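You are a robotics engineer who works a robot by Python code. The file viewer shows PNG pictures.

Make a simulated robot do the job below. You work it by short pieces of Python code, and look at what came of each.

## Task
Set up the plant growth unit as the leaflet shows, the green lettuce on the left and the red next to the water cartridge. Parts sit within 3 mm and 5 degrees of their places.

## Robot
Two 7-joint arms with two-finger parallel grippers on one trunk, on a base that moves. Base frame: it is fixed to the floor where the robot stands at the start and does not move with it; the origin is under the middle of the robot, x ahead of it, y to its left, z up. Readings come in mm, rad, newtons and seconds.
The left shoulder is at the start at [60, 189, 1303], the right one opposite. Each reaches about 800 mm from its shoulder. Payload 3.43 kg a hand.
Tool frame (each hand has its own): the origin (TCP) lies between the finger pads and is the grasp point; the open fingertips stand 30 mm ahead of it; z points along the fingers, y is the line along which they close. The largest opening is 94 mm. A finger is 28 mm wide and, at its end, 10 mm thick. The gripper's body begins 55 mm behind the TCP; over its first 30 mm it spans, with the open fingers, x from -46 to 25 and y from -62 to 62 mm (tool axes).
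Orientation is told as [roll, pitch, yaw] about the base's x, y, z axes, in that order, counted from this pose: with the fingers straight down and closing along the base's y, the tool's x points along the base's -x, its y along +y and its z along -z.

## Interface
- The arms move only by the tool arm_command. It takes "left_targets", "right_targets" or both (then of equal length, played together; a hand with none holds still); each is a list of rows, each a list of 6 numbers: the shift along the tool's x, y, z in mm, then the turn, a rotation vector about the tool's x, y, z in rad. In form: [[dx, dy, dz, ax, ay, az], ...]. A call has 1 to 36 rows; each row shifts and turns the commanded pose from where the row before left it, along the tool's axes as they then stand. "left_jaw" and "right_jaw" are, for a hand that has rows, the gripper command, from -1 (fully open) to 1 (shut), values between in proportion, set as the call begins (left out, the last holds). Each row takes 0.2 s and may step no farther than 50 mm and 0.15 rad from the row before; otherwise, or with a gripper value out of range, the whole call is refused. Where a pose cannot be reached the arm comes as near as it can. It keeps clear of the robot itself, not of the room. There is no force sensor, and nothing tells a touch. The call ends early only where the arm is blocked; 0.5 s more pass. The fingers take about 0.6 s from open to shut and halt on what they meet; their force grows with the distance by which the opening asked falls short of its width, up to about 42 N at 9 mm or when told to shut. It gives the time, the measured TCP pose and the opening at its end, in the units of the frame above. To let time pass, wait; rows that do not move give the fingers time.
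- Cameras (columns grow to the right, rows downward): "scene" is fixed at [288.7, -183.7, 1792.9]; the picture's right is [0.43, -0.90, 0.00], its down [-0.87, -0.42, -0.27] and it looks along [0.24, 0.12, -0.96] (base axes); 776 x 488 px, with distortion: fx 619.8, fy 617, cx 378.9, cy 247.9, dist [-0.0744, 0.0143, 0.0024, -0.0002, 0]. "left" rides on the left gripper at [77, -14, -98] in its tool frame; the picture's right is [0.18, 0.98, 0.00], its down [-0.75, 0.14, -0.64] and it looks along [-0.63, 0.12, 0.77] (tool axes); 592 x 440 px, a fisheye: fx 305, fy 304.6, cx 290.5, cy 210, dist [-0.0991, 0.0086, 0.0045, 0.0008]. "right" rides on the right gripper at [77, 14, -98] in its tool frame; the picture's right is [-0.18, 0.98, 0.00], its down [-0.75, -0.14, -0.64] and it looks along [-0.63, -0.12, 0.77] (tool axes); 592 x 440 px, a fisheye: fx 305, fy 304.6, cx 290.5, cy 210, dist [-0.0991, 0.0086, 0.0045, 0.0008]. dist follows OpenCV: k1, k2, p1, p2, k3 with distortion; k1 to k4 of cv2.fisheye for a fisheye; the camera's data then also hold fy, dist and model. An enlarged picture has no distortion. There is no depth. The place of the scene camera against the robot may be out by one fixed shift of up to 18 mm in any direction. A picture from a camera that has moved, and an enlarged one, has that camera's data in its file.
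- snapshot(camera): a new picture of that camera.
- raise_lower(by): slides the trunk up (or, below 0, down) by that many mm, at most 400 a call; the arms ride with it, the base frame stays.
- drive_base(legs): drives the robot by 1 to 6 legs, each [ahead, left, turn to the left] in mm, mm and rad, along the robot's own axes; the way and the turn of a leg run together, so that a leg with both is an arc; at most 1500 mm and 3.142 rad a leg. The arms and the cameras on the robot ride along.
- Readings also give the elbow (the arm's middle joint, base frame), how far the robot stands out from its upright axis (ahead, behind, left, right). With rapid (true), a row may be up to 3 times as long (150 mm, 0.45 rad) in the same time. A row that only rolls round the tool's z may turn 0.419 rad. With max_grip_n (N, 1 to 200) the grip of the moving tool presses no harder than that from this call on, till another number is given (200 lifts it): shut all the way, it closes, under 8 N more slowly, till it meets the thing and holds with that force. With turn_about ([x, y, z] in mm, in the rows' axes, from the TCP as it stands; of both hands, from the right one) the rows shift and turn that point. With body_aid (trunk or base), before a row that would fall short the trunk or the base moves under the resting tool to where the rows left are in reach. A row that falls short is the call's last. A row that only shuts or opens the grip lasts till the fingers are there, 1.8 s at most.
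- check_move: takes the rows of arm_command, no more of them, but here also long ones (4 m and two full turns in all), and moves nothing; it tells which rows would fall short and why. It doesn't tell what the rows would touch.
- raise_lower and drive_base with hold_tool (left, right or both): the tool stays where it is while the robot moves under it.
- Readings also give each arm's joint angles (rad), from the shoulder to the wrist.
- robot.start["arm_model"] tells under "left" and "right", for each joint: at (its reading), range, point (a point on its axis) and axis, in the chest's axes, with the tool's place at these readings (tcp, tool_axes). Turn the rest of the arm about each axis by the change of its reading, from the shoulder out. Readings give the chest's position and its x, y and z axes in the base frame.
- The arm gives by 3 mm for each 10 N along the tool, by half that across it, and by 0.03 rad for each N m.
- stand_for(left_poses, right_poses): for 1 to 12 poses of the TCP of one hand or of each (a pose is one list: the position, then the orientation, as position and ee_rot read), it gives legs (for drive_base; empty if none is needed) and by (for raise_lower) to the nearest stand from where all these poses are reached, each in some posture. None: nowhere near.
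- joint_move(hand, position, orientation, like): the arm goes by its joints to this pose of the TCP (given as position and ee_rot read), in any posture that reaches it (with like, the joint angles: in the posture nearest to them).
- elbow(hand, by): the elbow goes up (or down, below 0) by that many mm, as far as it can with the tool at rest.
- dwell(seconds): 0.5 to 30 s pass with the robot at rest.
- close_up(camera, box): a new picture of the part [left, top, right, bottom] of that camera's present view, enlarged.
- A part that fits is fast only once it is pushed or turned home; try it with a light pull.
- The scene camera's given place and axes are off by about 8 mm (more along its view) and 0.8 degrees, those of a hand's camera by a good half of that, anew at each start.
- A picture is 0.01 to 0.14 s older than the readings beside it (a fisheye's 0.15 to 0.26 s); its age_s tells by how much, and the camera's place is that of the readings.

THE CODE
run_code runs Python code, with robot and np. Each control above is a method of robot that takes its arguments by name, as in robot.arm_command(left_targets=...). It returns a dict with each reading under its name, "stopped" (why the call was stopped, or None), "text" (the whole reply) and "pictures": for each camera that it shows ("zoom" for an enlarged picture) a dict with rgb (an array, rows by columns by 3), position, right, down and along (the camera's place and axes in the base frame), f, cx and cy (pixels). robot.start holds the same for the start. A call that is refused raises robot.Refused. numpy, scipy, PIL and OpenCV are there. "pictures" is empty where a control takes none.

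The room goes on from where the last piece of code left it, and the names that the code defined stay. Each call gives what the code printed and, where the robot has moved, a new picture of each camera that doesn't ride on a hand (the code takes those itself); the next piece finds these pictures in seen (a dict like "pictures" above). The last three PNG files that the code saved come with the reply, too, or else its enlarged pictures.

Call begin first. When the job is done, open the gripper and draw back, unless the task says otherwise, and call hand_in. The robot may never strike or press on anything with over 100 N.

Request:
begin()

```text
The code runs in /workdir/runs/start0.
t: 0.0
left_position: [400.1, 106.3, 1095.3]
left_ee_rot: [0.002, 0.002, -0.001]
left_gripper_width: 93.6
left_joint angles: [-0.237, 0.433, 0.387, 1.902, 0.0, 0.419, 0.237]
left_elbow: [260.5, 139.1, 1530.7]
right_position: [349.2, -222.0, 1085.0]
right_ee_rot: [0.001, 0.002, 0.0]
right_gripper_width: 94.1
right_joint angles: [0.115, 0.36, 0.408, 2.133, 0.0, 0.239, -0.115]
right_elbow: [251.5, -212.7, 1540.3]
trunk travel left (down, up): [-875.0, 115.0]
robot x, y, heading: [-1.5, -0.6, -0.001]
stands out: [449.0, 230.0, 267.0, 284.0]
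chest position: [2.2, 0.6, 1306.3]
chest axes: [[1.0, 0.0, -0.0015], [0.0, 1.0, 0.0004], [0.0015, -0.0004, 1.0]]
at 0 s; pictures: scene
```

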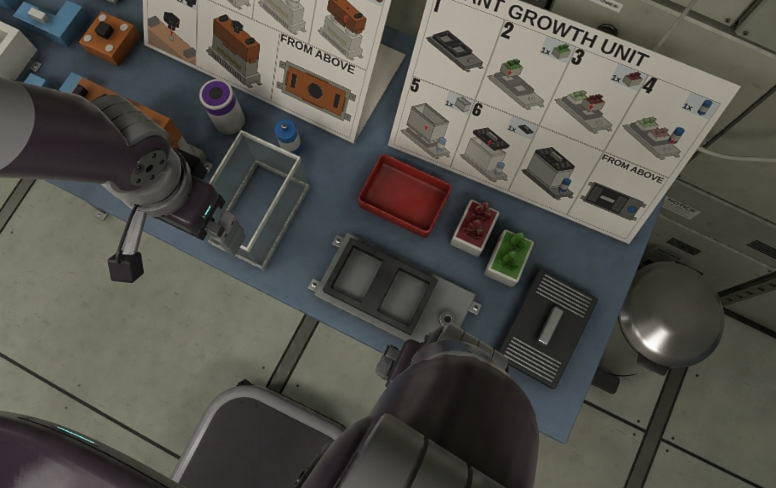

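```python
from PIL import Image
import cv2, json
def save(p,name,scale=1):
    im=Image.fromarray(p['rgb'] if isinstance(p,dict) else p)
    if scale!=1: im=im.resize((int(im.width*scale),int(im.height*scale)),Image.LANCZOS)
    im.save(name)
print(robot.start.keys())
print(robot.start['arm_model'])
print({k:v for k,v in robot.start['pictures']['scene'].items() if k!='rgb'})
r=robot.close_up(camera='scene',box=[385,0,745,250]); save(r['pictures']['zoom'],'z1.png')
print({k:v for k,v in r['pictures']['zoom'].items() if k!='rgb'}, r['pictures']['zoom']['rgb'].shape)
r=robot.snapshot(camera='left'); save(r['pictures']['left'],'l.png')
print({k:v for k,v in r['pictures']['left'].items() if k!='rgb'})
r=robot.snapshot(camera='right'); save(r['pictures']['right'],'r.png')
print(r['text'])
```

```text
dict_keys(['stopped', 'text', 't', 'left_position', 'left_ee_rot', 'left_gripper_width', 'left_joint angles', 'left_elbow', 'right_position', 'right_ee_rot', 'right_gripper_width', 'right_joint angles', 'right_elbow', 'trunk travel left (down, up)', 'robot x, y, heading', 'stands out', 'chest position', 'chest axes', 'pictures', 'arm_model'])
{'left': {'at': [-0.23789, 0.43214, 0.38746, 1.90276, -0.00035, 0.4187, 0.23824], 'range': [[-2.25147, 2.25147], [-0.31416, 2.70526], [-0.45379, 1.65806], [0.03491, 2.56563], [-2.86234, 2.86234], [-2.00713, 0.95993], [-3.00197, 3.00197]], 'point': [[58.2, 189.3, -103.6], [58.0, 189.3, -3.6], [122.4, 173.7, 140.7], [258.1, 140.8, 223.9], [323.2, 125.0, 159.1], [396.2, 107.3, -8.8], [396.3, 107.3, -78.8]], 'axis': [[-0.0015, 0.0004, 1.0], [0.2357, 0.9718, 0.0], [0.2357, 0.9718, 0.0], [0.2357, 0.9718, 0.0], [-0.3969, 0.0962, 0.9128], [0.236, 0.9718, 0.0001], [-0.002, 0.0003, 1.0]], 'slides': [False, False, False, False, False, False, False], 'tcp':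 [396.6, 107.2, -213.8], 'tool_axes': [[-1.0, 0.0, -0.002], [0.0, 1.0, -0.0003], [0.002, -0.0003, -1.0]]}, 'right': {'at': [0.11484, 0.36024, 0.40928, 2.13297, 0.00017, 0.23876, -0.11519], 'range': [[-2.25147, 2.25147], [-0.31416, 2.70526], [-0.45379, 1.65806], [0.03491, 2.56563], [-2.86234, 2.86234], [-2.00713, 0.95993], [-3.00197, 3.00197]], 'point': [[58.2, -188.4, -103.4], [58.0, -188.4, -3.4], [113.4, -194.7, 145.2], [247.7, -210.2, 235.3], [301.7, -216.4, 159.6], [345.3, -221.5, -19.1], [345.4, -221.5, -89.1]], 'axis': [[0.0015, -0.0004, -1.0], [0.1146, 0.9934, -0.0002], [0.1146, 0.9934, -0.0002], [0.1146, 0.9934, -0.0002], [0.2369, -0.0275, -0.9712], [0.1149, 0.9934, -0.0001], [0.002, -0.0004, -1.0]], 'slides': [False, False, False, False, False, False, False], 'tcp': [345.7, -221.6, -224.1], 'tool_axes': [[-1.0, -0.0001, -0.002], [-0.0001, 1.0, -0.0004], [0.002, -0.0004, -1.0]]}}
{'position': array([ 288.7, -183.7, 1792.9]), 'right': array([ 0.4318, -0.902 ,  0.    ]), 'down': array([-0.8689, -0.4159, -0.2685]), 'along': array([ 0.2422,  0.1159, -0.9633]), 'f': 619.8, 'cx': 378.9, 'cy': 247.9, 'fy': 617.0, 'dist': array([-0.0744,  0.0143,  0.0024, -0.0002,  0.    ]), 'model': 'radial', 'age_s': 0.123}
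{'position': array([ 288.7, -183.7, 1792.9]), 'right': array([ 0.4318, -0.902 ,  0.    ]), 'down': array([-0.8689, -0.4159, -0.2685]), 'along': array([ 0.2422,  0.1159, -0.9633]), 'f': 1152.5, 'cx': 27.9, 'cy': 483.3, 'age_s': 0.123} (487, 776, 3)
{'position': array([ 322.8,   92.4, 1192.7]), 'right': array([-0.1859,  0.9826,  0.001 ]), 'down': array([0.7548, 0.1421, 0.6405]), 'along': array([ 0.6291,  0.1198, -0.768 ]), 'f': 305.0, 'cx': 290.5, 'cy': 210.0, 'fy': 304.6, 'dist': array([-0.0991,  0.0086,  0.0045,  0.0008]), 'model': 'fisheye', 'age_s': 0.176}
taken
at 0 s; pictures: z1.png, l.png, r.png
```

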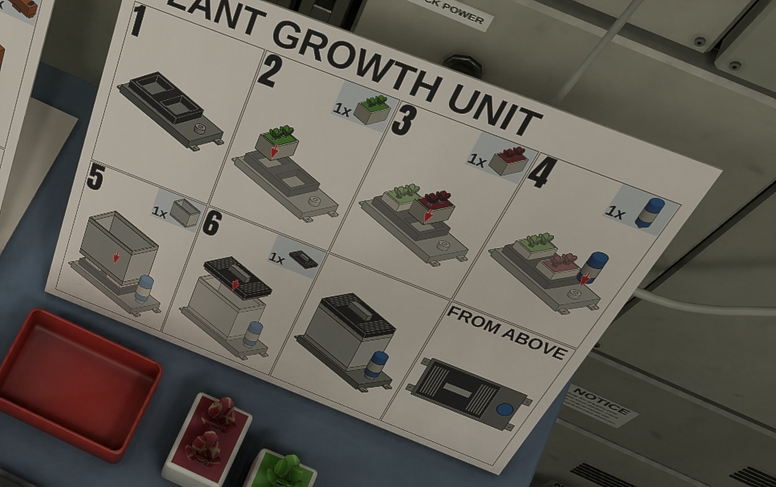

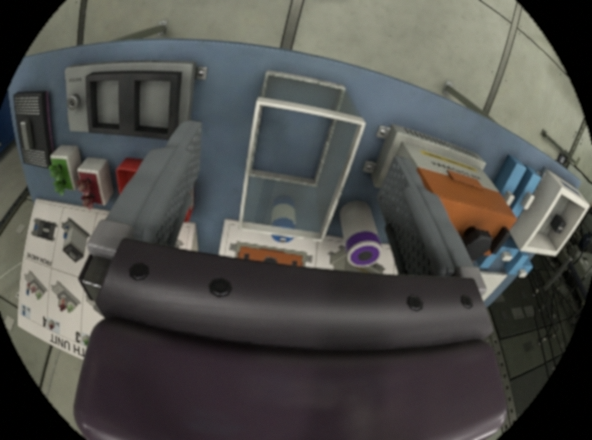

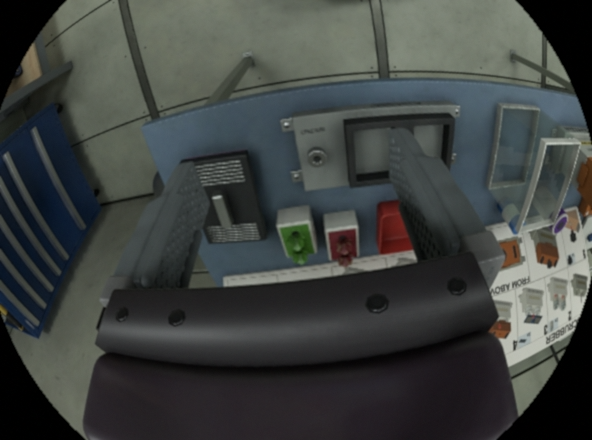

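```python
r=robot.close_up(camera='scene',box=[415,10,565,115]); save(r['pictures']['zoom'],'z1.png')
r=robot.close_up(camera='scene',box=[545,50,725,175]); save(r['pictures']['zoom'],'z2.png')
r=robot.close_up(camera='scene',box=[395,80,545,190]); save(r['pictures']['zoom'],'z3.png')
```

```text
at 0 s; pictures: z1.png, z2.png, z3.png
```

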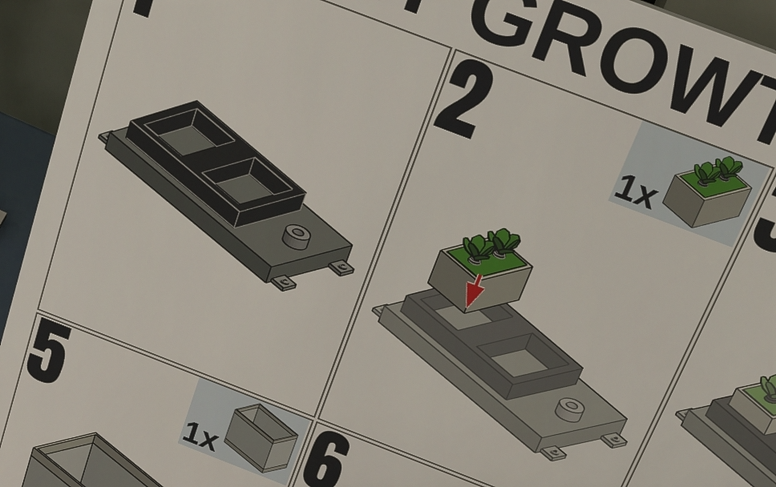

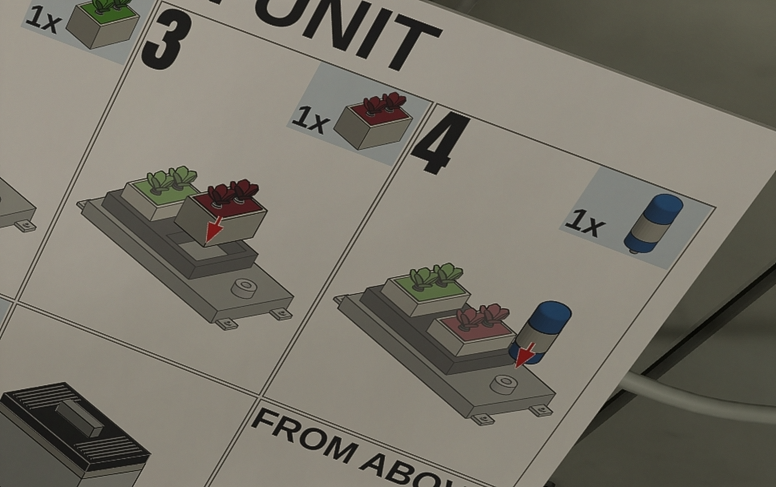

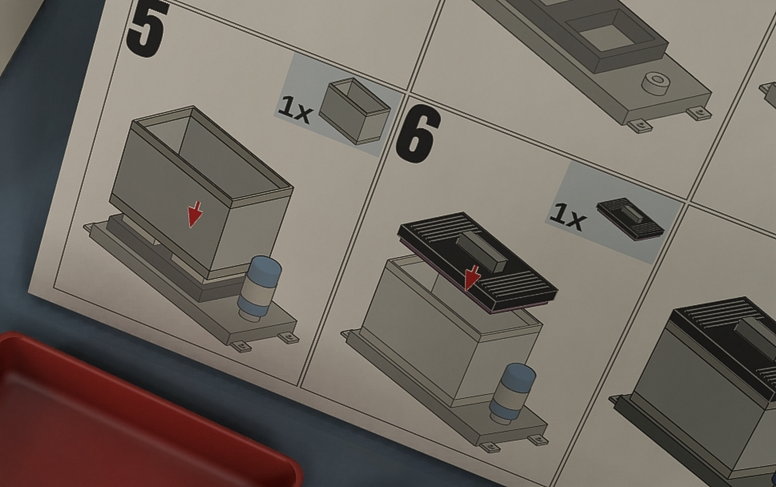

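```python
r=robot.close_up(camera='scene',box=[510,130,670,240]); save(r['pictures']['zoom'],'z1.png')
r=robot.close_up(camera='scene',box=[300,215,500,355]); save(r['pictures']['zoom'],'z2.png')
r=robot.close_up(camera='scene',box=[170,70,370,275]); save(r['pictures']['zoom'],'z3.png')
```

```text
at 0 s; pictures: z1.png, z2.png, z3.png
```

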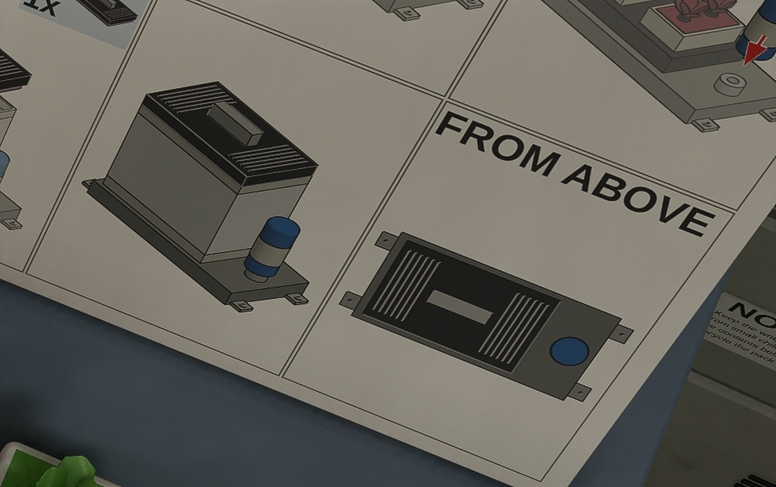

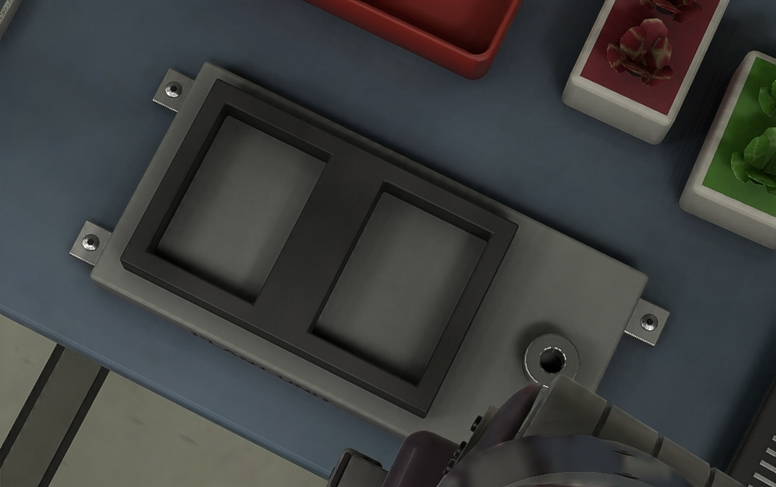

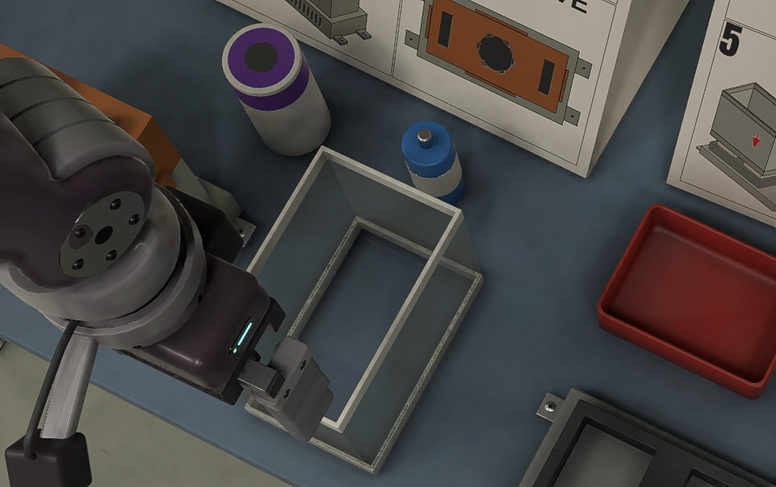

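```python
from scipy.spatial.transform import Rotation as Rot
from scipy.optimize import least_squares
np.set_printoptions(precision=2,suppress=True,linewidth=150)
R0=np.diag([-1.,1,-1])
def rpy2R(r): return Rot.from_euler('xyz',r).as_matrix()@R0
def R2rpy(R): return Rot.from_matrix(R@R0.T).as_euler('xyz')
def ray(p,u,v):
    fx=p['f']; fy=p.get('fy',fx); K=np.array([[fx,0,p['cx']],[0,fy,p['cy']],[0,0,1.]])
    pt=np.array([[[u,v]]],float)
    m=p.get('model')
    if m=='fisheye': xy=cv2.fisheye.undistortPoints(pt,K,np.array(p['dist'],float))[0,0]
    elif m=='radial': xy=cv2.undistortPoints(pt,K,np.array(p['dist'],float))[0,0]
    else: xy=np.array([(u-p['cx'])/fx,(v-p['cy'])/fy])
    d=xy[0]*np.array(p['right'])+xy[1]*np.array(p['down'])+np.array(p['along'])
    return np.array(p['position'],float),d/np.linalg.norm(d)
def proj(p,P):
    P=np.atleast_2d(np.array(P,float))-np.array(p['position'])
    C=np.stack([P@p['right'],P@p['down'],P@p['along']],1)
    fx=p['f']; fy=p.get('fy',fx); m=p.get('model')
    if m=='fisheye':
        r=np.hypot(C[:,0],C[:,1]); th=np.arctan2(r,C[:,2]); k=p['dist']
        td=th*(1+k[0]*th**2+k[1]*th**4+k[2]*th**6+k[3]*th**8)
        x=C[:,0]/np.maximum(r,1e-9)*td; y=C[:,1]/np.maximum(r,1e-9)*td
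    else:
        x=C[:,0]/C[:,2]; y=C[:,1]/C[:,2]
        if m=='radial':
            k1,k2,p1,p2,k3=p['dist']; r2=x*x+y*y; g=1+k1*r2+k2*r2**2+k3*r2**3
            x,y=x*g+2*p1*x*y+p2*(r2+2*x*x), y*g+p1*(r2+2*y*y)+2*p2*x*y
    return np.stack([fx*x+p['cx'],fy*y+p['cy']],1)
def onz(p,u,v,z):
    o,d=ray(p,u,v); return o+d*(z-o[2])/d[2]
def tri(obs):
    A=np.zeros((3,3));b=np.zeros(3);rs=[]
    for p,u,v in obs:
        o,d=ray(p,u,v); M=np.eye(3)-np.outer(d,d); A+=M; b+=M@o; rs.append((o,M))
    X=np.linalg.solve(A,b); return X,np.array([np.linalg.norm(M@(X-o)) for o,M in rs])
S0=robot.start['pictures']['scene']
L0=robot.snapshot(camera='left')['pictures']['left']; R0p=robot.snapshot(camera='right')['pictures']['right']
print(tri([(S0,447,319),(R0p,317,156)]))
print(tri([(S0,476,308),(R0p,297,177)]))
print(tri([(S0,314,286),(R0p,456,111),]))
print(tri([(S0,314,286),(L0,202,73),]))
print(tri([(S0,241,131),(L0,240,229),]), tri([(S0,300,155),(L0,240,229),]))
r=robot.close_up(camera='right',box=[170,80,470,280]); save(r['pictures']['zoom'],'z1.png')
r=robot.close_up(camera='left',box=[190,50,420,280]); save(r['pictures']['zoom'],'z2.png')
r=robot.close_up(camera='scene',box=[430,185,630,400]); save(r['pictures']['zoom'],'z3.png')
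```

```text
(array([ 469.98, -211.69,  840.97]), array([1.99, 1.99]))
(array([ 509.91, -245.7 ,  821.94]), array([3.04, 3.04]))
(array([429.94,  -1.49, 826.63]), array([0.07, 0.07]))
(array([427.51,  -1.68, 822.11]), array([3.24, 3.24]))
(array([ 520.43,  111.52, 1031.42]), array([40.52, 40.52])) (array([581.7 ,  84.48, 932.41]), array([6.55, 6.55]))
at 0 s; pictures: z1.png, z2.png, z3.png
```

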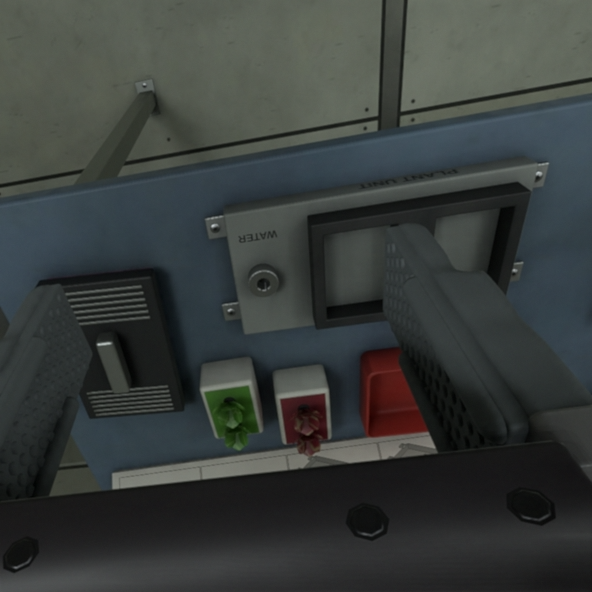

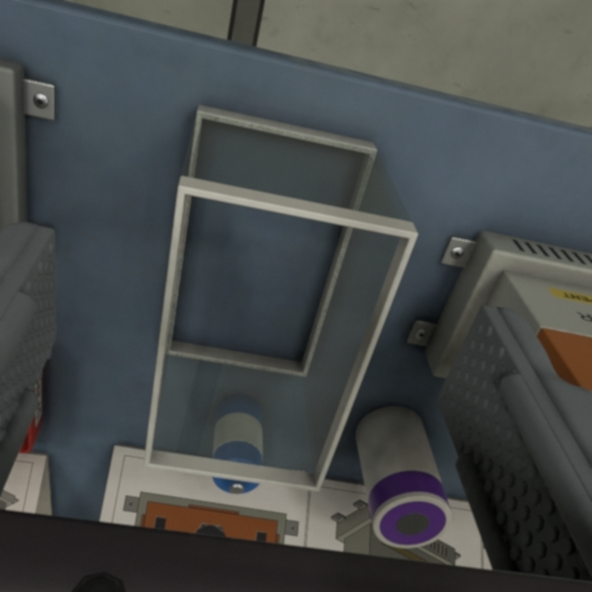

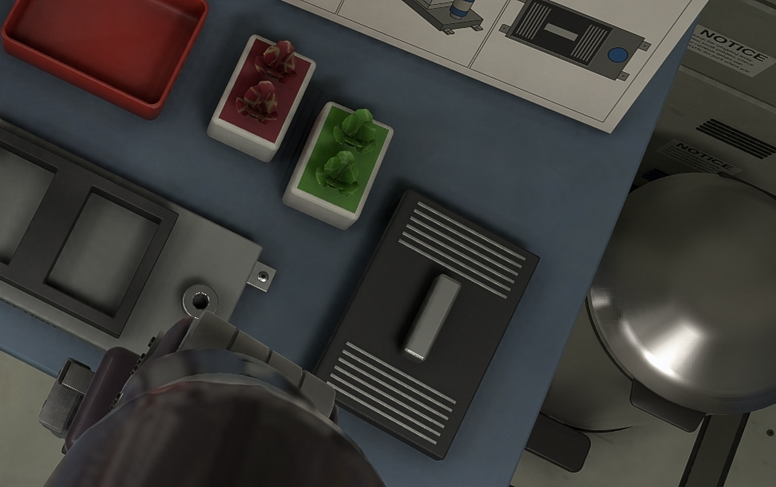

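```python
state=dict(robot.start)
def upd(r):
    for k,v in r.items():
        if k not in('pictures','text'): state[k]=v
    if r.get('stopped'): print('STOPPED',r['stopped'],r['text'][:600])
    return r
def pose(h): return np.array(state[h+'_position'],float), rpy2R(state[h+'_ee_rot'])
def rows_to(p0,Ra,p1,Rb,step=30,astep=0.12,nmin=1):
    p1=np.array(p1,float)
    rv=Rot.from_matrix(Ra.T@Rb).as_rotvec()
    n=max(nmin,int(np.ceil(np.linalg.norm(p1-p0)/step)),int(np.ceil(np.linalg.norm(rv)/astep)))
    rows=[];R=Ra.copy()
    for i in range(n):
        rows.append([float(x) for x in list(R.T@((p1-p0)/n))+list(rv/n)]); R=R@Rot.from_rotvec(rv/n).as_matrix()
    return rows
def toR(o,h):
    if o is None: return pose(h)[1]
    o=np.array(o,float)
    return rpy2R(o) if o.shape==(3,) else o
def show(h):
    print(h,np.array(state[h+'_position']),np.round(state[h+'_ee_rot'],3).tolist(),'w',state[h+'_gripper_width'],'t',state['t'])
def move(h,p,o=None,step=30,astep=0.12,jaw=None,quiet=False,**kw):
    p0,Ra=pose(h); Rb=toR(o,h)
    rows=rows_to(p0,Ra,p,Rb,step,astep)
    while rows:
        a={h+'_targets':rows[:36]}; rows=rows[36:]
        if jaw is not None: a[h+'_jaw']=jaw
        r=upd(robot.arm_command(**a,**kw))
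        if r.get('stopped'): break
    if not quiet: show(h)
    return r
def chk(h,p,o=None):
    p0,Ra=pose(h); rows=rows_to(p0,Ra,p,toR(o,h),50,0.15)
    r=robot.check_move(**{h+'_targets':rows[:36]}); print(r['text']); return r
def grip(h,jaw,n=1,**kw):
    r=upd(robot.arm_command(**{h+'_targets':[[0]*6]*n,h+'_jaw':jaw},**kw)); show(h); return r
def jawfor(w): return float(np.clip(1-2*w/94.,-1,1))
def snap(h):
    p=robot.snapshot(camera=h)['pictures'][h]
    p['hand']=h
    if h!='scene': p['tcp'],p['R']=pose(h)
    return p
def zoom(h,box):
    p=robot.close_up(camera=h,box=[int(b) for b in box])['pictures']['zoom']
    p['hand']=h
    if h!='scene': p['tcp'],p['R']=pose(h)
    return p
print(tri([(S0,739,86),(R0p,222,276)]), tri([(S0,629,243),(R0p,222,276)]))
for n,(u,v),z in [('red',(477,225),860),('green',(511,256),860),('lid',(551,323),850),('cart',(286,130),890),('wellL',(357,275),850),('wellR',(404,299),850),('lf1',(389,146),820),('lf2',(629,243),820),('lf3',(354,142),820),('purple',(216,96),930),('edge',(567,441),820),('edge',(310,315),820)]:
    print(n,onz(S0,u,v,z))
chk('right',[400,-150,1050],[0,0.3,0])
r=move('right',[400,-150,1050],[0,0.3,0]); print(r['text'])
A=snap('right'); save(A,'a.png',1.5)
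```

```text
(array([1660.2 , -833.39,   81.79]), array([66.13, 66.13])) (array([ 725.11, -437.01,  809.73]), array([1.65, 1.65]))
red [ 624.43 -195.14  860.  ]
green [ 600.56 -263.25  860.  ]
lid [ 531.62 -360.73  850.  ]
cart [629.56 144.86 890.  ]
wellL [471.25 -58.47 850.  ]
wellR [ 468.31 -140.73  850.  ]
lf1 [705.08  -3.62 820.  ]
lf2 [ 719.91 -435.87  820.  ]
lf3 [685.97  53.82 820.  ]
purple [619.85 258.29 930.  ]
edge [ 381.46 -455.61  820.  ]
edge [386.31 -16.05 820.  ]
every row is in reach
right [ 399.2 -148.9 1048.9] [-0.004, 0.297, -0.002] w 94.1 t 1.4
t: 1.4
left_position: [399.1, 105.1, 1095.0]
left_ee_rot: [0.002, 0.002, -0.001]
left_gripper_width: 93.6
left_joint angles: [-0.239, 0.431, 0.389, 1.906, -0.002, 0.417, 0.239]
left_elbow: [260.5, 139.1, 1530.7]
right_position: [399.2, -148.9, 1048.9]
right_ee_rot: [-0.004, 0.297, -0.002]
right_gripper_width: 94.1
right_joint angles: [-0.103, 0.726, 0.284, 1.721, 0.04, 0.707, 0.07]
right_elbow: [319.1, -162.9, 1478.4]
right joints allow a turn about the tool's z of: [2.793, -2.967]
trunk travel left (down, up): [-875.0, 115.0]
robot x, y, heading: [-1.5, -0.6, -0.001]
stands out: [505.0, 230.0, 268.0, 261.0]
chest position: [2.4, 0.9, 1306.3]
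chest axes: [[1.0, 0.0, -0.0017], [0.0, 1.0, 0.0002], [0.0017, -0.0002, 1.0]]
at 1 s; pictures: scene, a.png
```

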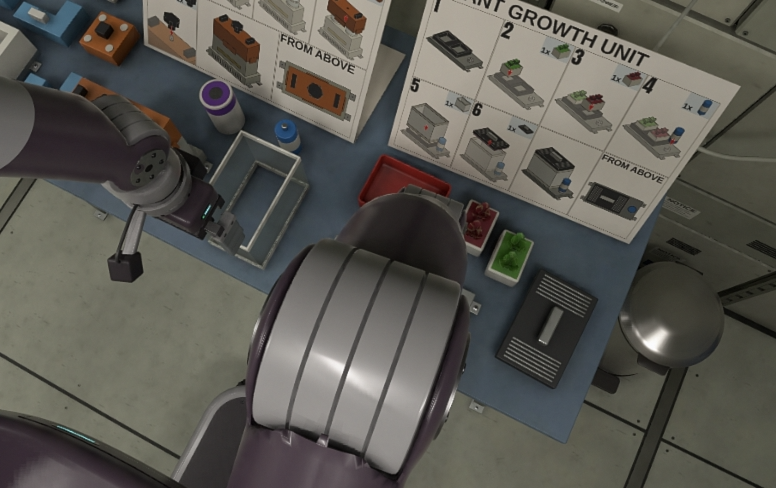

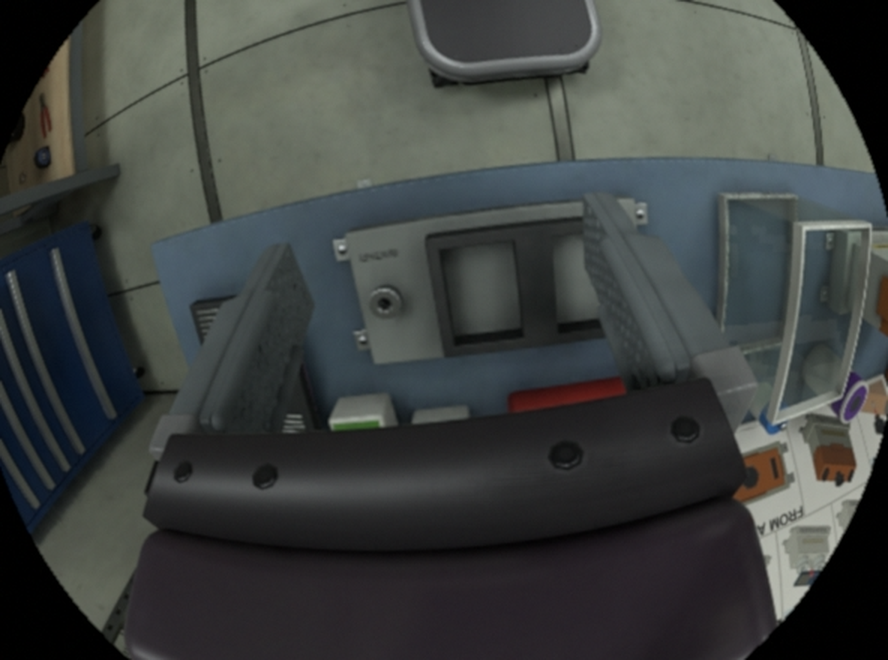

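```python
import time
def zoom_at(h,P,half=50,ref=None):
    ref=ref or snap(h)
    u,v=proj(ref,P)[0]
    H,W=ref['rgb'].shape[:2]
    if not(0<u<W and 0<v<H): return None
    l=int(np.clip(u-half,0,W-2*half)); t=int(np.clip(v-half,0,H-2*half))
    return zoom(h,[l,t,l+2*half,t+2*half])
def plane_img(p,c,ex,ey,size,res):
    w,h=int(size[0]*res),int(size[1]*res)
    a,b=np.meshgrid((np.arange(w)-(w-1)/2)/res,(np.arange(h)-(h-1)/2)/res)
    P=np.array(c,float)+a[...,None]*np.array(ex,float)+b[...,None]*np.array(ey,float)
    uv=proj(p,P.reshape(-1,3)).reshape(h,w,2).astype(np.float32)
    return cv2.remap(p['rgb'],uv[...,0],uv[...,1],cv2.INTER_CUBIC)
def ortho(p,c,size=(40,40),res=5): # picture right = -y, picture down = -x
    return plane_img(p,c,[0,-1,0],[-1,0,0],size,res)
F={'s_nl':[428,-2,825],'s_fl':onz(S0,337,241,825),'s_fr':[510,-245,825],'s_nr':onz(R0p,287,124,825),'hole':[470,-212,845]}
print(F)
views=[]
def take(h):
    ref=snap(h); v={'full':ref,'hand':h,'z':{}}
    for k,P in F.items(): v['z'][k]=zoom_at(h,P,45,ref)
    views.append(v); return v
t0=time.time()
take('right')
for p,o in [([470,-130,1010],[0,0,0]),([500,-200,1000],[0,0.2,0.5]),([480,-140,1030],[0,0.1,-0.6]),([520,-130,990],[0,0.35,0]),([480,-280,1020],[0.35,0,0.9]),([470,-230,960],[0,0,0])]:
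    move('right',p,o); take('right')
print(time.time()-t0)
def sheet(vs,z=None):
    rows=[]
    for v in vs:
        rows.append(np.hstack([ortho(v['z'][k],F[k]) if v['z'][k] is not None else np.zeros((200,200,3),np.uint8) for k in F]))
    return np.vstack(rows)
save(sheet(views),'a.png')
save(np.vstack([np.hstack([v['full']['rgb'] for v in views[i:i+2]]) for i in (1,3,5)]),'b.png')
```

```text
{'s_nl': [428, -2, 825], 's_fl': array([513.19,  -0.7 , 825.  ]), 's_fr': [510, -245, 825], 's_nr': array([ 424.85, -240.55,  825.  ]), 'hole': [470, -212, 845]}
right [ 469.7 -129.8 1009.9] [0.006, 0.003, 0.001] w 94.1 t 3.1
right [ 500.5 -200.6 1000.9] [0.0, 0.199, 0.502] w 94.1 t 4.6
right [ 478.9 -141.1 1029.9] [-0.002, 0.097, -0.606] w 94.1 t 7.8
right [ 506.4 -130.9  997.3] [-0.016, 0.286, -0.153] w 94.1 t 9.5
right [ 480.5 -277.7 1018.6] [0.348, 0.005, 0.885] w 94.1 t 12.1
right [ 470.3 -228.6  960.4] [-0.002, -0.006, -0.005] w 94.1 t 14.1
97.22004818916321
at 14 s; pictures: scene, a.png, b.png
```

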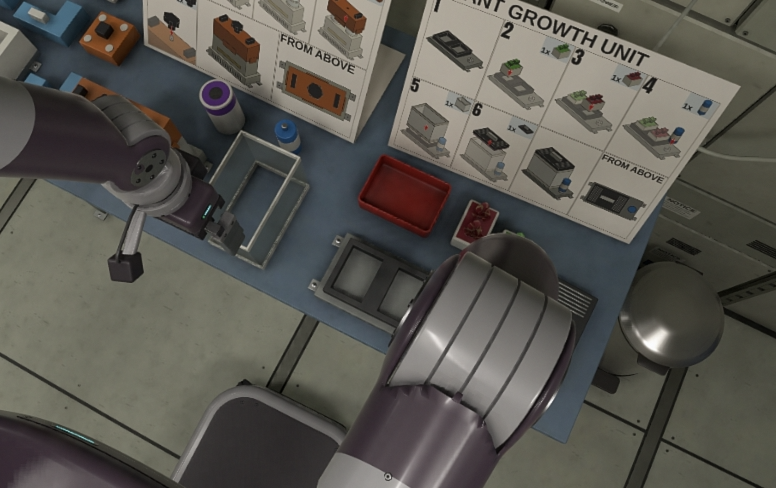

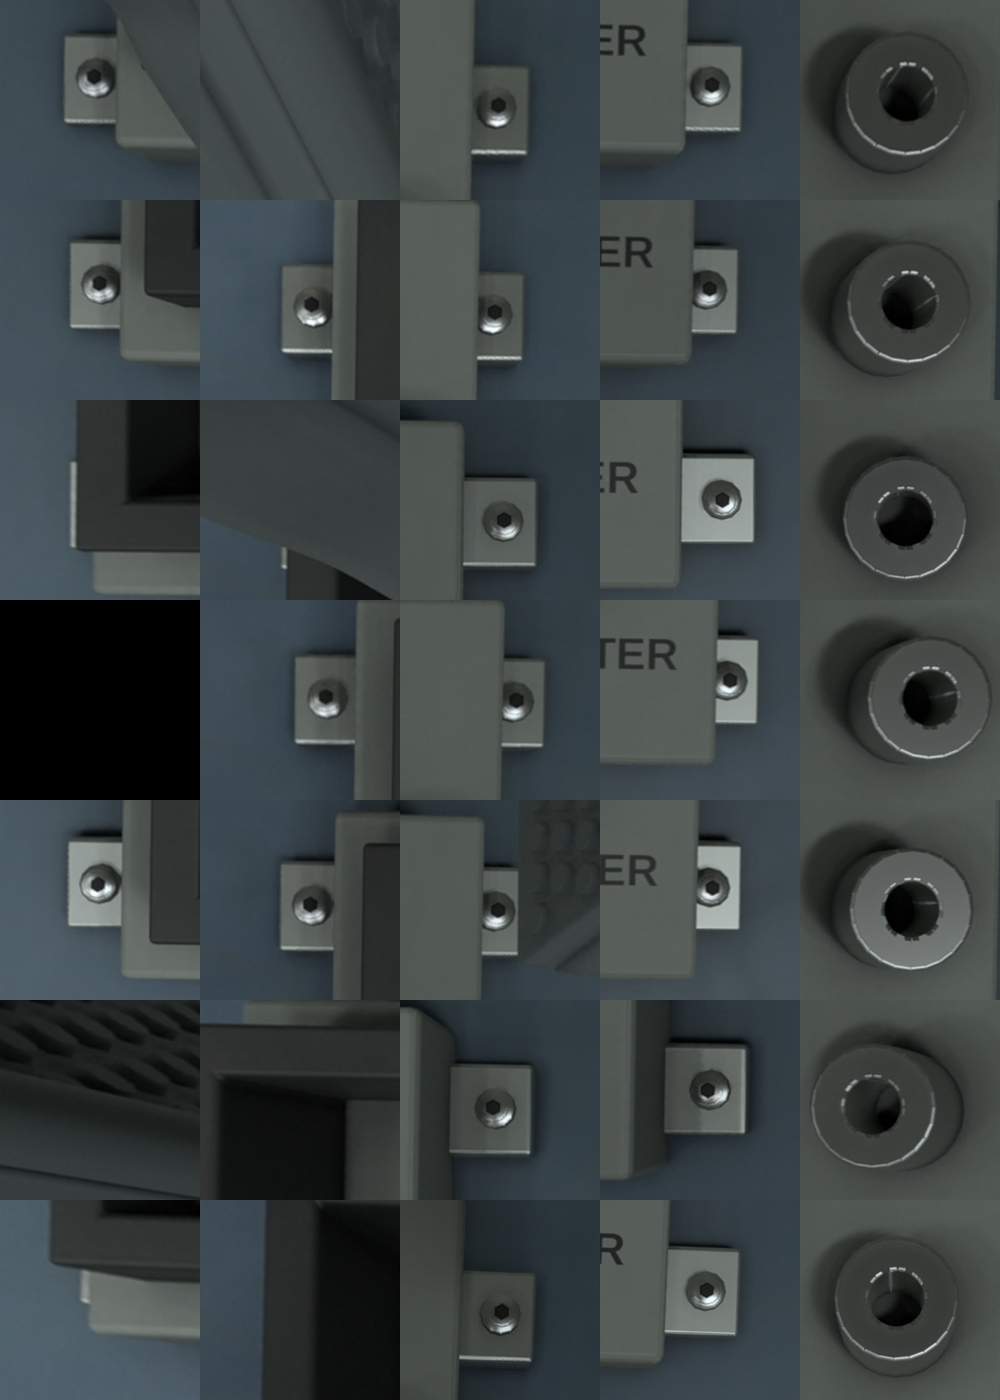

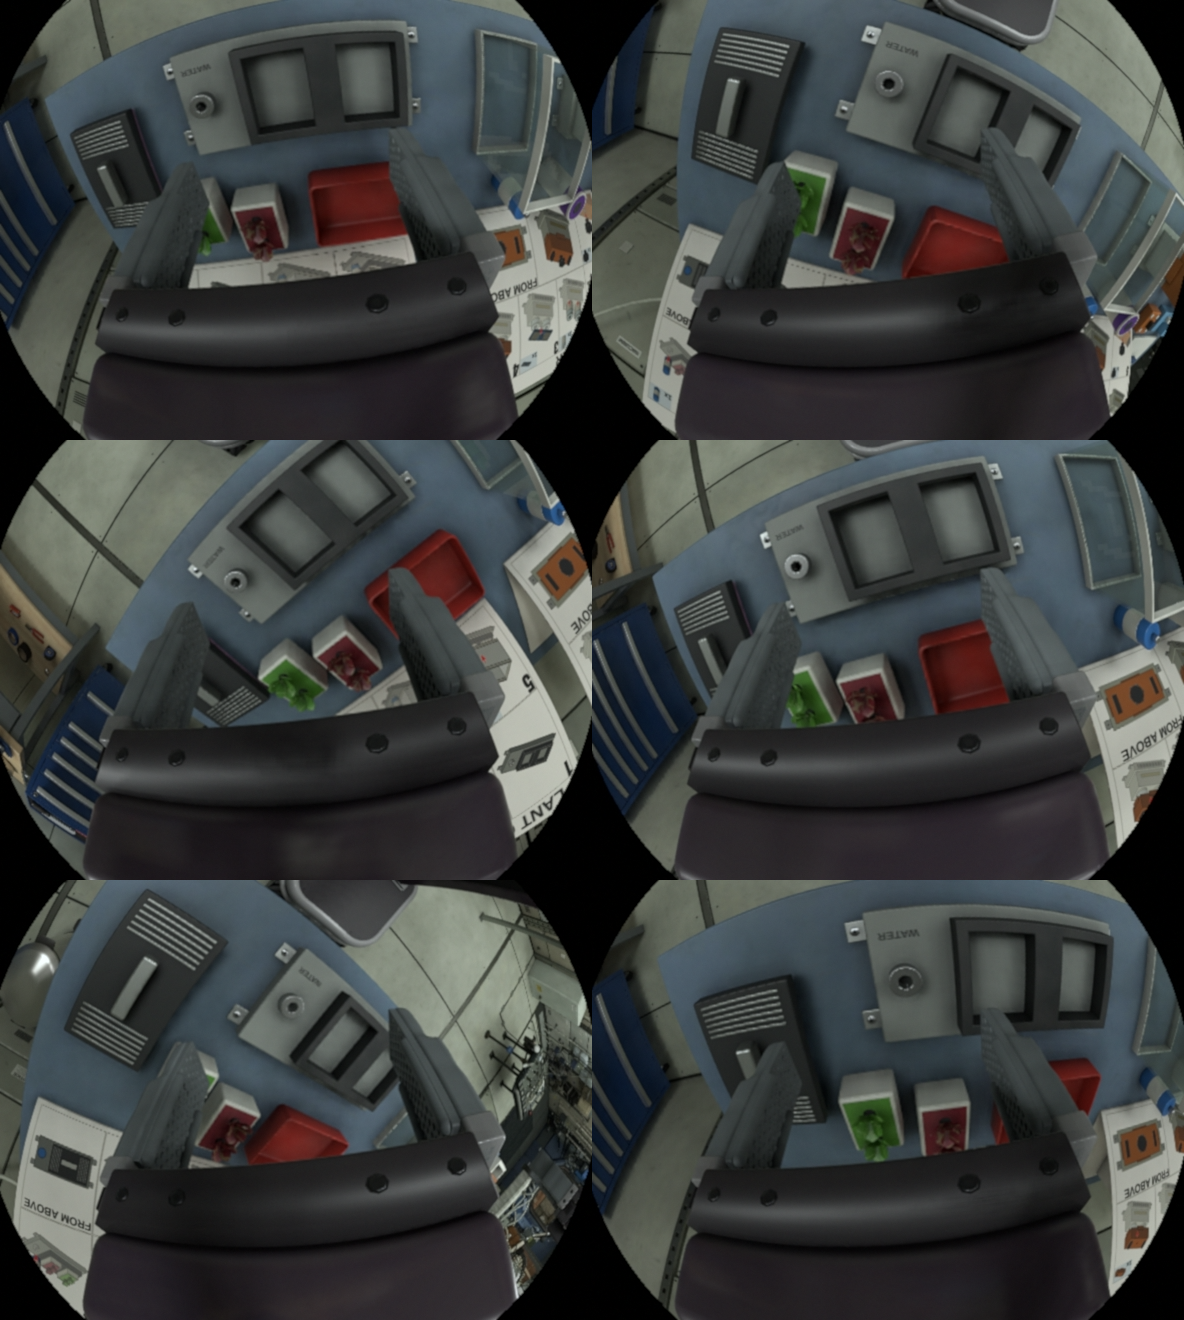

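```python
picks={0:{'s_nl':(94,76),'s_fr':(498,105),'s_nr':(710,85),'hole':(907,92)},
1:{'s_nl':(99,283),'s_fl':(311,303),'s_fr':(494,312),'s_nr':(709,288),'hole':(908,301)},
2:{'s_fr':(503,520),'s_nr':(722,499),'hole':(905,517)},
3:{'s_fl':(326,696),'s_fr':(516,700),'s_nr':(730,680),'hole':(931,697)},
4:{'s_nl':(97,884),'s_fl':(310,904),'s_fr':(497,910),'s_nr':(712,887),'hole':(912,909)},
5:{'s_fr':(493,1107),'s_nr':(707,1090),'hole':(873,1106)},
6:{'s_fr':(501,1311),'s_nr':(706,1290),'hole':(896,1297)}}
OBS=[]
def addpicks(picks,vs):
  for i,d in picks.items():
    for k,(x,y) in d.items():
        a=(x%200-99.5)/5; b=(y%200-99.5)/5
        P=np.array(F[k],float)+[-b,-a,0]
        z=vs[i]['z'][k]; u,v=proj(z,P)[0]
        OBS.append((z,k,u,v,id(vs[i])))
addpicks(picks,views)
CAL={'right':np.zeros(6),'left':np.zeros(6)}
def cor(p,c=None):
    h=p.get('hand')
    if h not in CAL or p.get('cor'): return p
    c=CAL[h] if c is None else c
    q=dict(p); R=p['R']; dR=R@Rot.from_rotvec(c[3:]).as_matrix()@R.T
    q['position']=np.array(p['position'])+R@c[:3]
    for k in('right','down','along'): q[k]=dR@np.array(p[k])
    q['cor']=True
    return q
def bundle(hands=('right',)):
    keys=sorted(set(o[1] for o in OBS)); vids=sorted(set(o[4] for o in OBS))
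    x0=np.concatenate([np.zeros(6*len(hands))]+[np.array(F[k],float) for k in keys]+[np.zeros(6*len(vids))])
    n0=6*len(hands); n1=n0+3*len(keys)
    def f(x,raw=False):
        res=[]
        for z,k,u,v,vid in OBS:
            hi=hands.index(z['hand']); j=vids.index(vid)
            c=x[6*hi:6*hi+6]+(0 if raw else x[n1+6*j:n1+6*j+6])
            q=cor(z,c); X=x[n0+3*keys.index(k):][:3]
            res+=list((proj(q,X)[0]-[u,v])/q['f']*np.linalg.norm(X-q['position'])/(1 if raw else 0.2))
        if raw: return np.array(res)
        res+=list(x[:n0]/np.tile([3,3,3,.006,.006,.006],len(hands)))
        res+=list(x[n1:]/np.tile([.4,.4,.4,.002,.002,.002],len(vids)))
        return np.array(res)
    s=least_squares(f,x0,x_scale='jac')
    sd=np.sqrt(np.diag(np.linalg.inv(s.jac.T@s.jac)))
    for i,h in enumerate(hands):
        CAL[h]=s.x[6*i:6*i+6]; print(h,CAL[h][:3],np.degrees(CAL[h][3:]),'sd',sd[6*i:6*i+3],np.degrees(sd[6*i+3:6*i+6]))
    out={}
    for i,k in enumerate(keys): out[k]=s.x[n0+3*i:][:3]; print(k,out[k],sd[n0+3*i:][:3])
    print('chi2',2*s.cost,len(OBS)*2); print(f(s.x,True).reshape(-1,2).T)
    return out
FX=bundle()
print(views[0]['full']['R'].T@(views[0]['full']['position']-views[0]['full']['tcp']),views[3]['full']['R'].T@(views[3]['full']['position']-views[3]['full']['tcp']))
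```

```text
right [-1.71 -1.74 -0.54] [-0.03  0.28  0.2 ] sd [1.2  1.08 1.58] [0.19 0.17 0.21]
hole [ 468.03 -213.66  854.08] [0.79 0.69 1.67]
s_fl [512.54  -6.97 828.65] [1.1  1.15 2.44]
s_fr [ 507.57 -246.63  826.83] [0.75 0.71 1.77]
s_nl [432.3   -5.1  828.09] [1.15 1.19 2.22]
s_nr [ 427.19 -244.64  827.11] [0.93 0.79 1.75]
chi2 88.27004493850295 54
[[-0.74 -0.25 -0.5  -0.21 -0.63 -0.7  -1.22 -1.24 -1.16  0.25  1.44  0.63  2.11  1.18  1.25  1.37 -0.95 -0.8  -0.77 -0.7  -0.7   0.34  0.3   0.38
   0.52 -1.35 -0.39]
 [-0.13  0.06  0.26  0.05  1.1   1.06  1.23  0.78  1.12  1.16  2.08  1.38 -2.14 -1.85 -2.11 -1.85  0.93  0.69  0.61  0.19  0.41 -2.11 -1.73 -1.84
   0.21  0.6   0.16]]
[ 77.6   14.72 -98.04] [ 74.86  14.39 -98.44]
at 14 s; pictures: none, as the robot has not moved
```

```python
for v in views:
    p=v['full']; print(p['R'].T@(p['position']-p['tcp']), p['R'].T@p['along']*100, [np.round(z['position']-p['position'],1).tolist() for z in v['z'].values() if z is not None])
r=robot.snapshot(camera='right'); print(r.keys())
for i in range(3):
    upd(robot.dwell(seconds=0.5)); show('right'); p=snap('right'); print(p['R'].T@(p['position']-p['tcp']), p['R'].T@p['along']*100, state['right_joint angles'])
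```

```text
[ 77.6   14.72 -98.04] [-62.99 -11.86  76.75] [[0.0, 0.0, 0.0], [0.0, 0.0, 0.0], [0.0, 0.0, 0.0], [0.0, 0.0, 0.0], [0.0, 0.0, 0.0]]
[ 75.58  14.16 -97.29] [-63.08 -11.82  76.69] [[0.0, 0.0, 0.0], [0.0, 0.0, 0.0], [0.0, 0.0, 0.0], [0.0, 0.0, 0.0], [0.0, 0.0, 0.0]]
[ 77.11  13.56 -98.6 ] [-62.93 -11.75  76.81] [[0.0, 0.0, 0.0], [0.0, 0.0, 0.0], [0.0, 0.0, 0.0], [0.0, 0.0, 0.0], [0.0, 0.0, 0.0]]
[ 74.86  14.39 -98.44] [-63.02 -11.8   76.73] [[0.0, 0.0, 0.0], [0.0, 0.0, 0.0], [0.0, 0.0, 0.0], [0.0, 0.0, 0.0]]
[ 75.25  14.47 -99.96] [-62.92 -11.85  76.81] [[0.0, 0.0, 0.0], [0.0, 0.0, 0.0], [0.0, 0.0, 0.0], [0.0, 0.0, 0.0], [0.0, 0.0, 0.0]]
[ 77.    13.35 -98.78] [-63.19 -11.97  76.57] [[0.0, 0.0, 0.0], [0.0, 0.0, 0.0], [0.0, 0.0, 0.0], [0.0, 0.0, 0.0], [0.0, 0.0, 0.0]]
[ 77.59  14.91 -97.4 ] [-63.09 -11.92  76.66] [[0.0, 0.0, 0.0], [0.0, 0.0, 0.0], [0.0, 0.0, 0.0], [0.0, 0.0, 0.0], [0.0, 0.0, 0.0]]
dict_keys(['stopped', 'text', 'taken', 'pictures'])
right [ 470.4 -229.   960.6] [-0.002, -0.007, -0.003] w 94.1 t 14.6
[ 77.26  14.87 -98.17] [-63.08 -11.82  76.69] [0.094, 0.993, 0.244, 1.604, -0.003, 0.291, -0.089]
right [ 470.3 -229.   960.6] [-0.002, -0.007, -0.003] w 94.1 t 15.1
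[ 77.26  14.77 -98.17] [-63.08 -11.78  76.7 ] [0.094, 0.993, 0.244, 1.604, -0.002, 0.291, -0.089]
right [ 470.4 -229.   960.6] [-0.002, -0.007, -0.003] w 94.1 t 15.6
[ 77.36  14.77 -98.17] [-63.08 -11.78  76.7 ] [0.094, 0.993, 0.244, 1.604, -0.002, 0.291, -0.089]
at 16 s; pictures: scene
```

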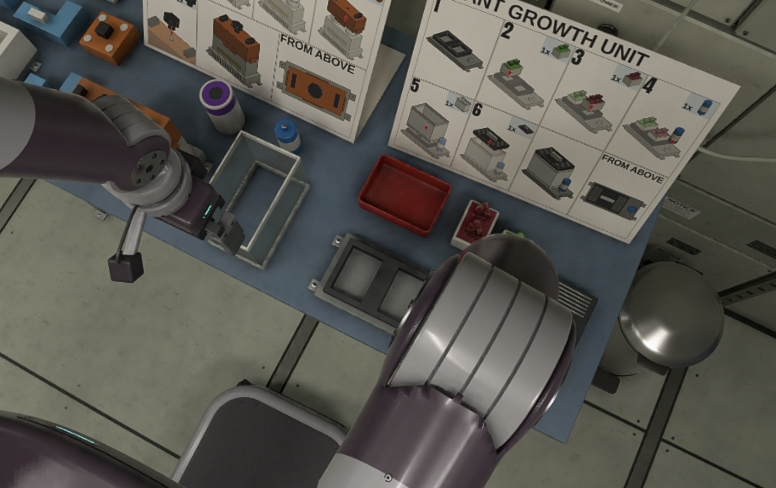

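```python
v=take('right')
print(v['full']['position']-views[6]['full']['position'],v['full']['age_s'],views[6]['full']['age_s'])
save(sheet([views[6],v]),'a.png')
for k in ['s_fr','s_nr','hole']:
    a=ortho(views[6]['z'][k],F[k]).mean(2).astype(np.float32); b=ortho(v['z'][k],F[k]).mean(2).astype(np.float32)
    print(k,np.array(cv2.phaseCorrelate(a,b)[0])/5)
views.pop()
import copy
OB0=list(OBS)
def viaTCP(z,w):
    q=dict(z); pt=z['tcp']+z['R']@np.array([77,14 if z['hand']=='right' else -14,-98.])
    q['position']=(1-w)*np.array(z['position'])+w*pt; return q
for w in (0.5,1):
    OBS[:]=[(viaTCP(o[0],w),)+o[1:] for o in OB0]; print('w',w); bundle()
OBS[:]=OB0
```

```text
[ 0.2 -0.7  0.9] 0.201 0.201
s_fr [ 0.24 -0.03]
s_nr [2.3  0.72]
hole [1.11 0.69]
w 0.5
right [-1.14 -1.08 -0.46] [0.08 0.24 0.03] sd [1.2  1.08 1.58] [0.19 0.17 0.22]
hole [ 467.35 -213.27  854.22] [0.79 0.69 1.67]
s_fl [510.98  -6.71 829.05] [1.1  1.15 2.44]
s_fr [ 506.99 -246.11  827.05] [0.75 0.71 1.77]
s_nl [430.9   -5.13 828.39] [1.15 1.19 2.22]
s_nr [ 426.66 -244.4   827.29] [0.93 0.79 1.75]
chi2 80.5749854539079 54
[[-0.91 -0.49 -0.74 -0.43 -0.81 -0.76 -0.93 -0.87 -0.92  0.24  1.45  0.67  1.44  0.91  1.06  1.09 -0.75 -0.56 -0.83 -0.8  -0.74  0.34  0.29  0.35
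   0.8  -1.07 -0.11]
 [-0.96 -0.69 -0.52 -0.7   1.3   1.08  1.18  0.94  1.14  1.2   2.03  1.42 -1.26 -1.31 -1.48 -1.28  1.41  1.21  1.26  0.81  1.01 -1.81 -1.37 -1.5
  -0.4  -0.14 -0.49]]
w 1
right [-0.54 -0.42 -0.39] [ 0.18  0.21 -0.15] sd [1.2  1.08 1.58] [0.19 0.18 0.22]
hole [ 466.67 -212.87  854.33] [0.79 0.69 1.67]
s_fl [509.42  -6.41 829.42] [1.1  1.15 2.44]
s_fr [ 506.41 -245.61  827.24] [0.75 0.71 1.77]
s_nl [429.5   -5.13 828.66] [1.15 1.19 2.22]
s_nr [ 426.11 -244.16  827.45] [0.93 0.79 1.75]
chi2 86.02974532361176 54
[[-1.06 -0.72 -0.98 -0.63 -0.99 -0.82 -0.64 -0.5  -0.68  0.24  1.46  0.7   0.77  0.64  0.86  0.8  -0.55 -0.32 -0.89 -0.89 -0.77  0.34  0.27  0.32
   1.09 -0.79  0.17]
 [-1.8  -1.44 -1.31 -1.46  1.49  1.1   1.14  1.09  1.17  1.24  1.99  1.46 -0.38 -0.77 -0.85 -0.7   1.9   1.75  1.9   1.43  1.62 -1.51 -1.03 -1.16
  -1.01 -0.88 -1.14]]
at 16 s; pictures: a.png
```

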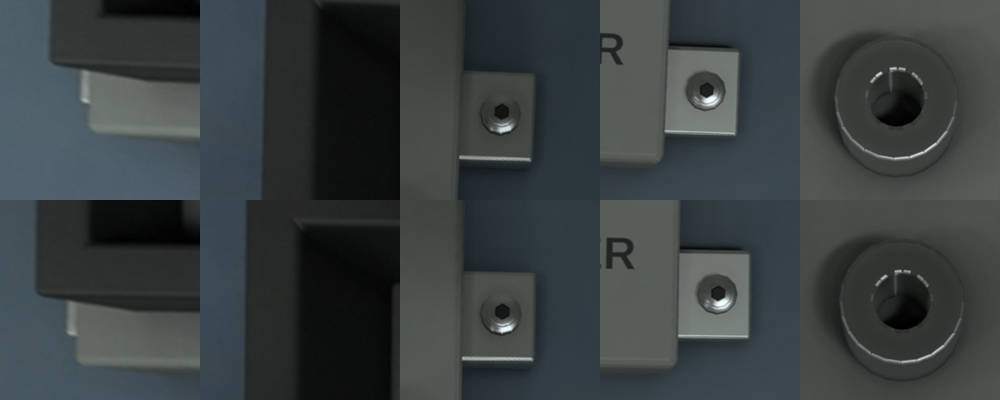

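```python
F.update({k:np.array(v) for k,v in FX.items()})
def settle(t=0.6): return upd(robot.dwell(seconds=t))
_move=move
def move(h,p,o=None,step=30,astep=0.12,jaw=None,quiet=False,wait=0.6,**kw):
    Rb=toR(o,h)
    r=_move(h,p,Rb,step,astep,jaw,True,**kw)
    if wait: settle(wait)
    p1,R1=pose(h); e=np.linalg.norm(p1-np.array(p)); ea=np.linalg.norm(Rot.from_matrix(R1.T@Rb).as_rotvec())
    if e>4 or ea>0.03: print('SHORT',e,ea,r['text'][:300])
    if not quiet: show(h)
    return r
views=[]; OBS.clear()
take('right')
for p,o in [([470,-130,1000],[0,0,0]),([500,-200,1000],[0,0.2,0.5]),([470,-140,1020],[0,0.0,-0.5]),([490,-130,960],[0,0.25,0]),([420,-120,980],[0,-0.3,0]),([450,-190,990],[-0.4,0,0]),([480,-230,1000],[0.2,0.0,1.4]),([480,-170,1010],[0.1,0.0,2.2])]:
    move('right',p,o); take('right')
save(sheet(views),'a.png')
```

```text
right [ 469.  -127.8 1000.9] [-0.002, 0.005, -0.002] w 94.1 t 17.5
right [ 500.7 -202.4  999.5] [0.004, 0.196, 0.5] w 94.1 t 20.1
right [ 470.4 -137.8 1018.9] [-0.009, 0.001, -0.495] w 94.1 t 22.9
right [ 488.8 -131.1  962.1] [0.004, 0.245, -0.001] w 94.1 t 25.0
right [ 421.8 -121.5  979.8] [0.004, -0.299, -0.004] w 94.1 t 27.2
right [ 449.5 -190.   989.9] [-0.403, -0.001, 0.002] w 94.1 t 29.5
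right [ 481.1 -229.1  999.1] [0.208, 0.0, 1.395] w 94.1 t 33.1
right [ 478.5 -170.4 1009.9] [0.092, 0.001, 2.205] w 94.1 t 35.4
at 35 s; pictures: scene, a.png
```

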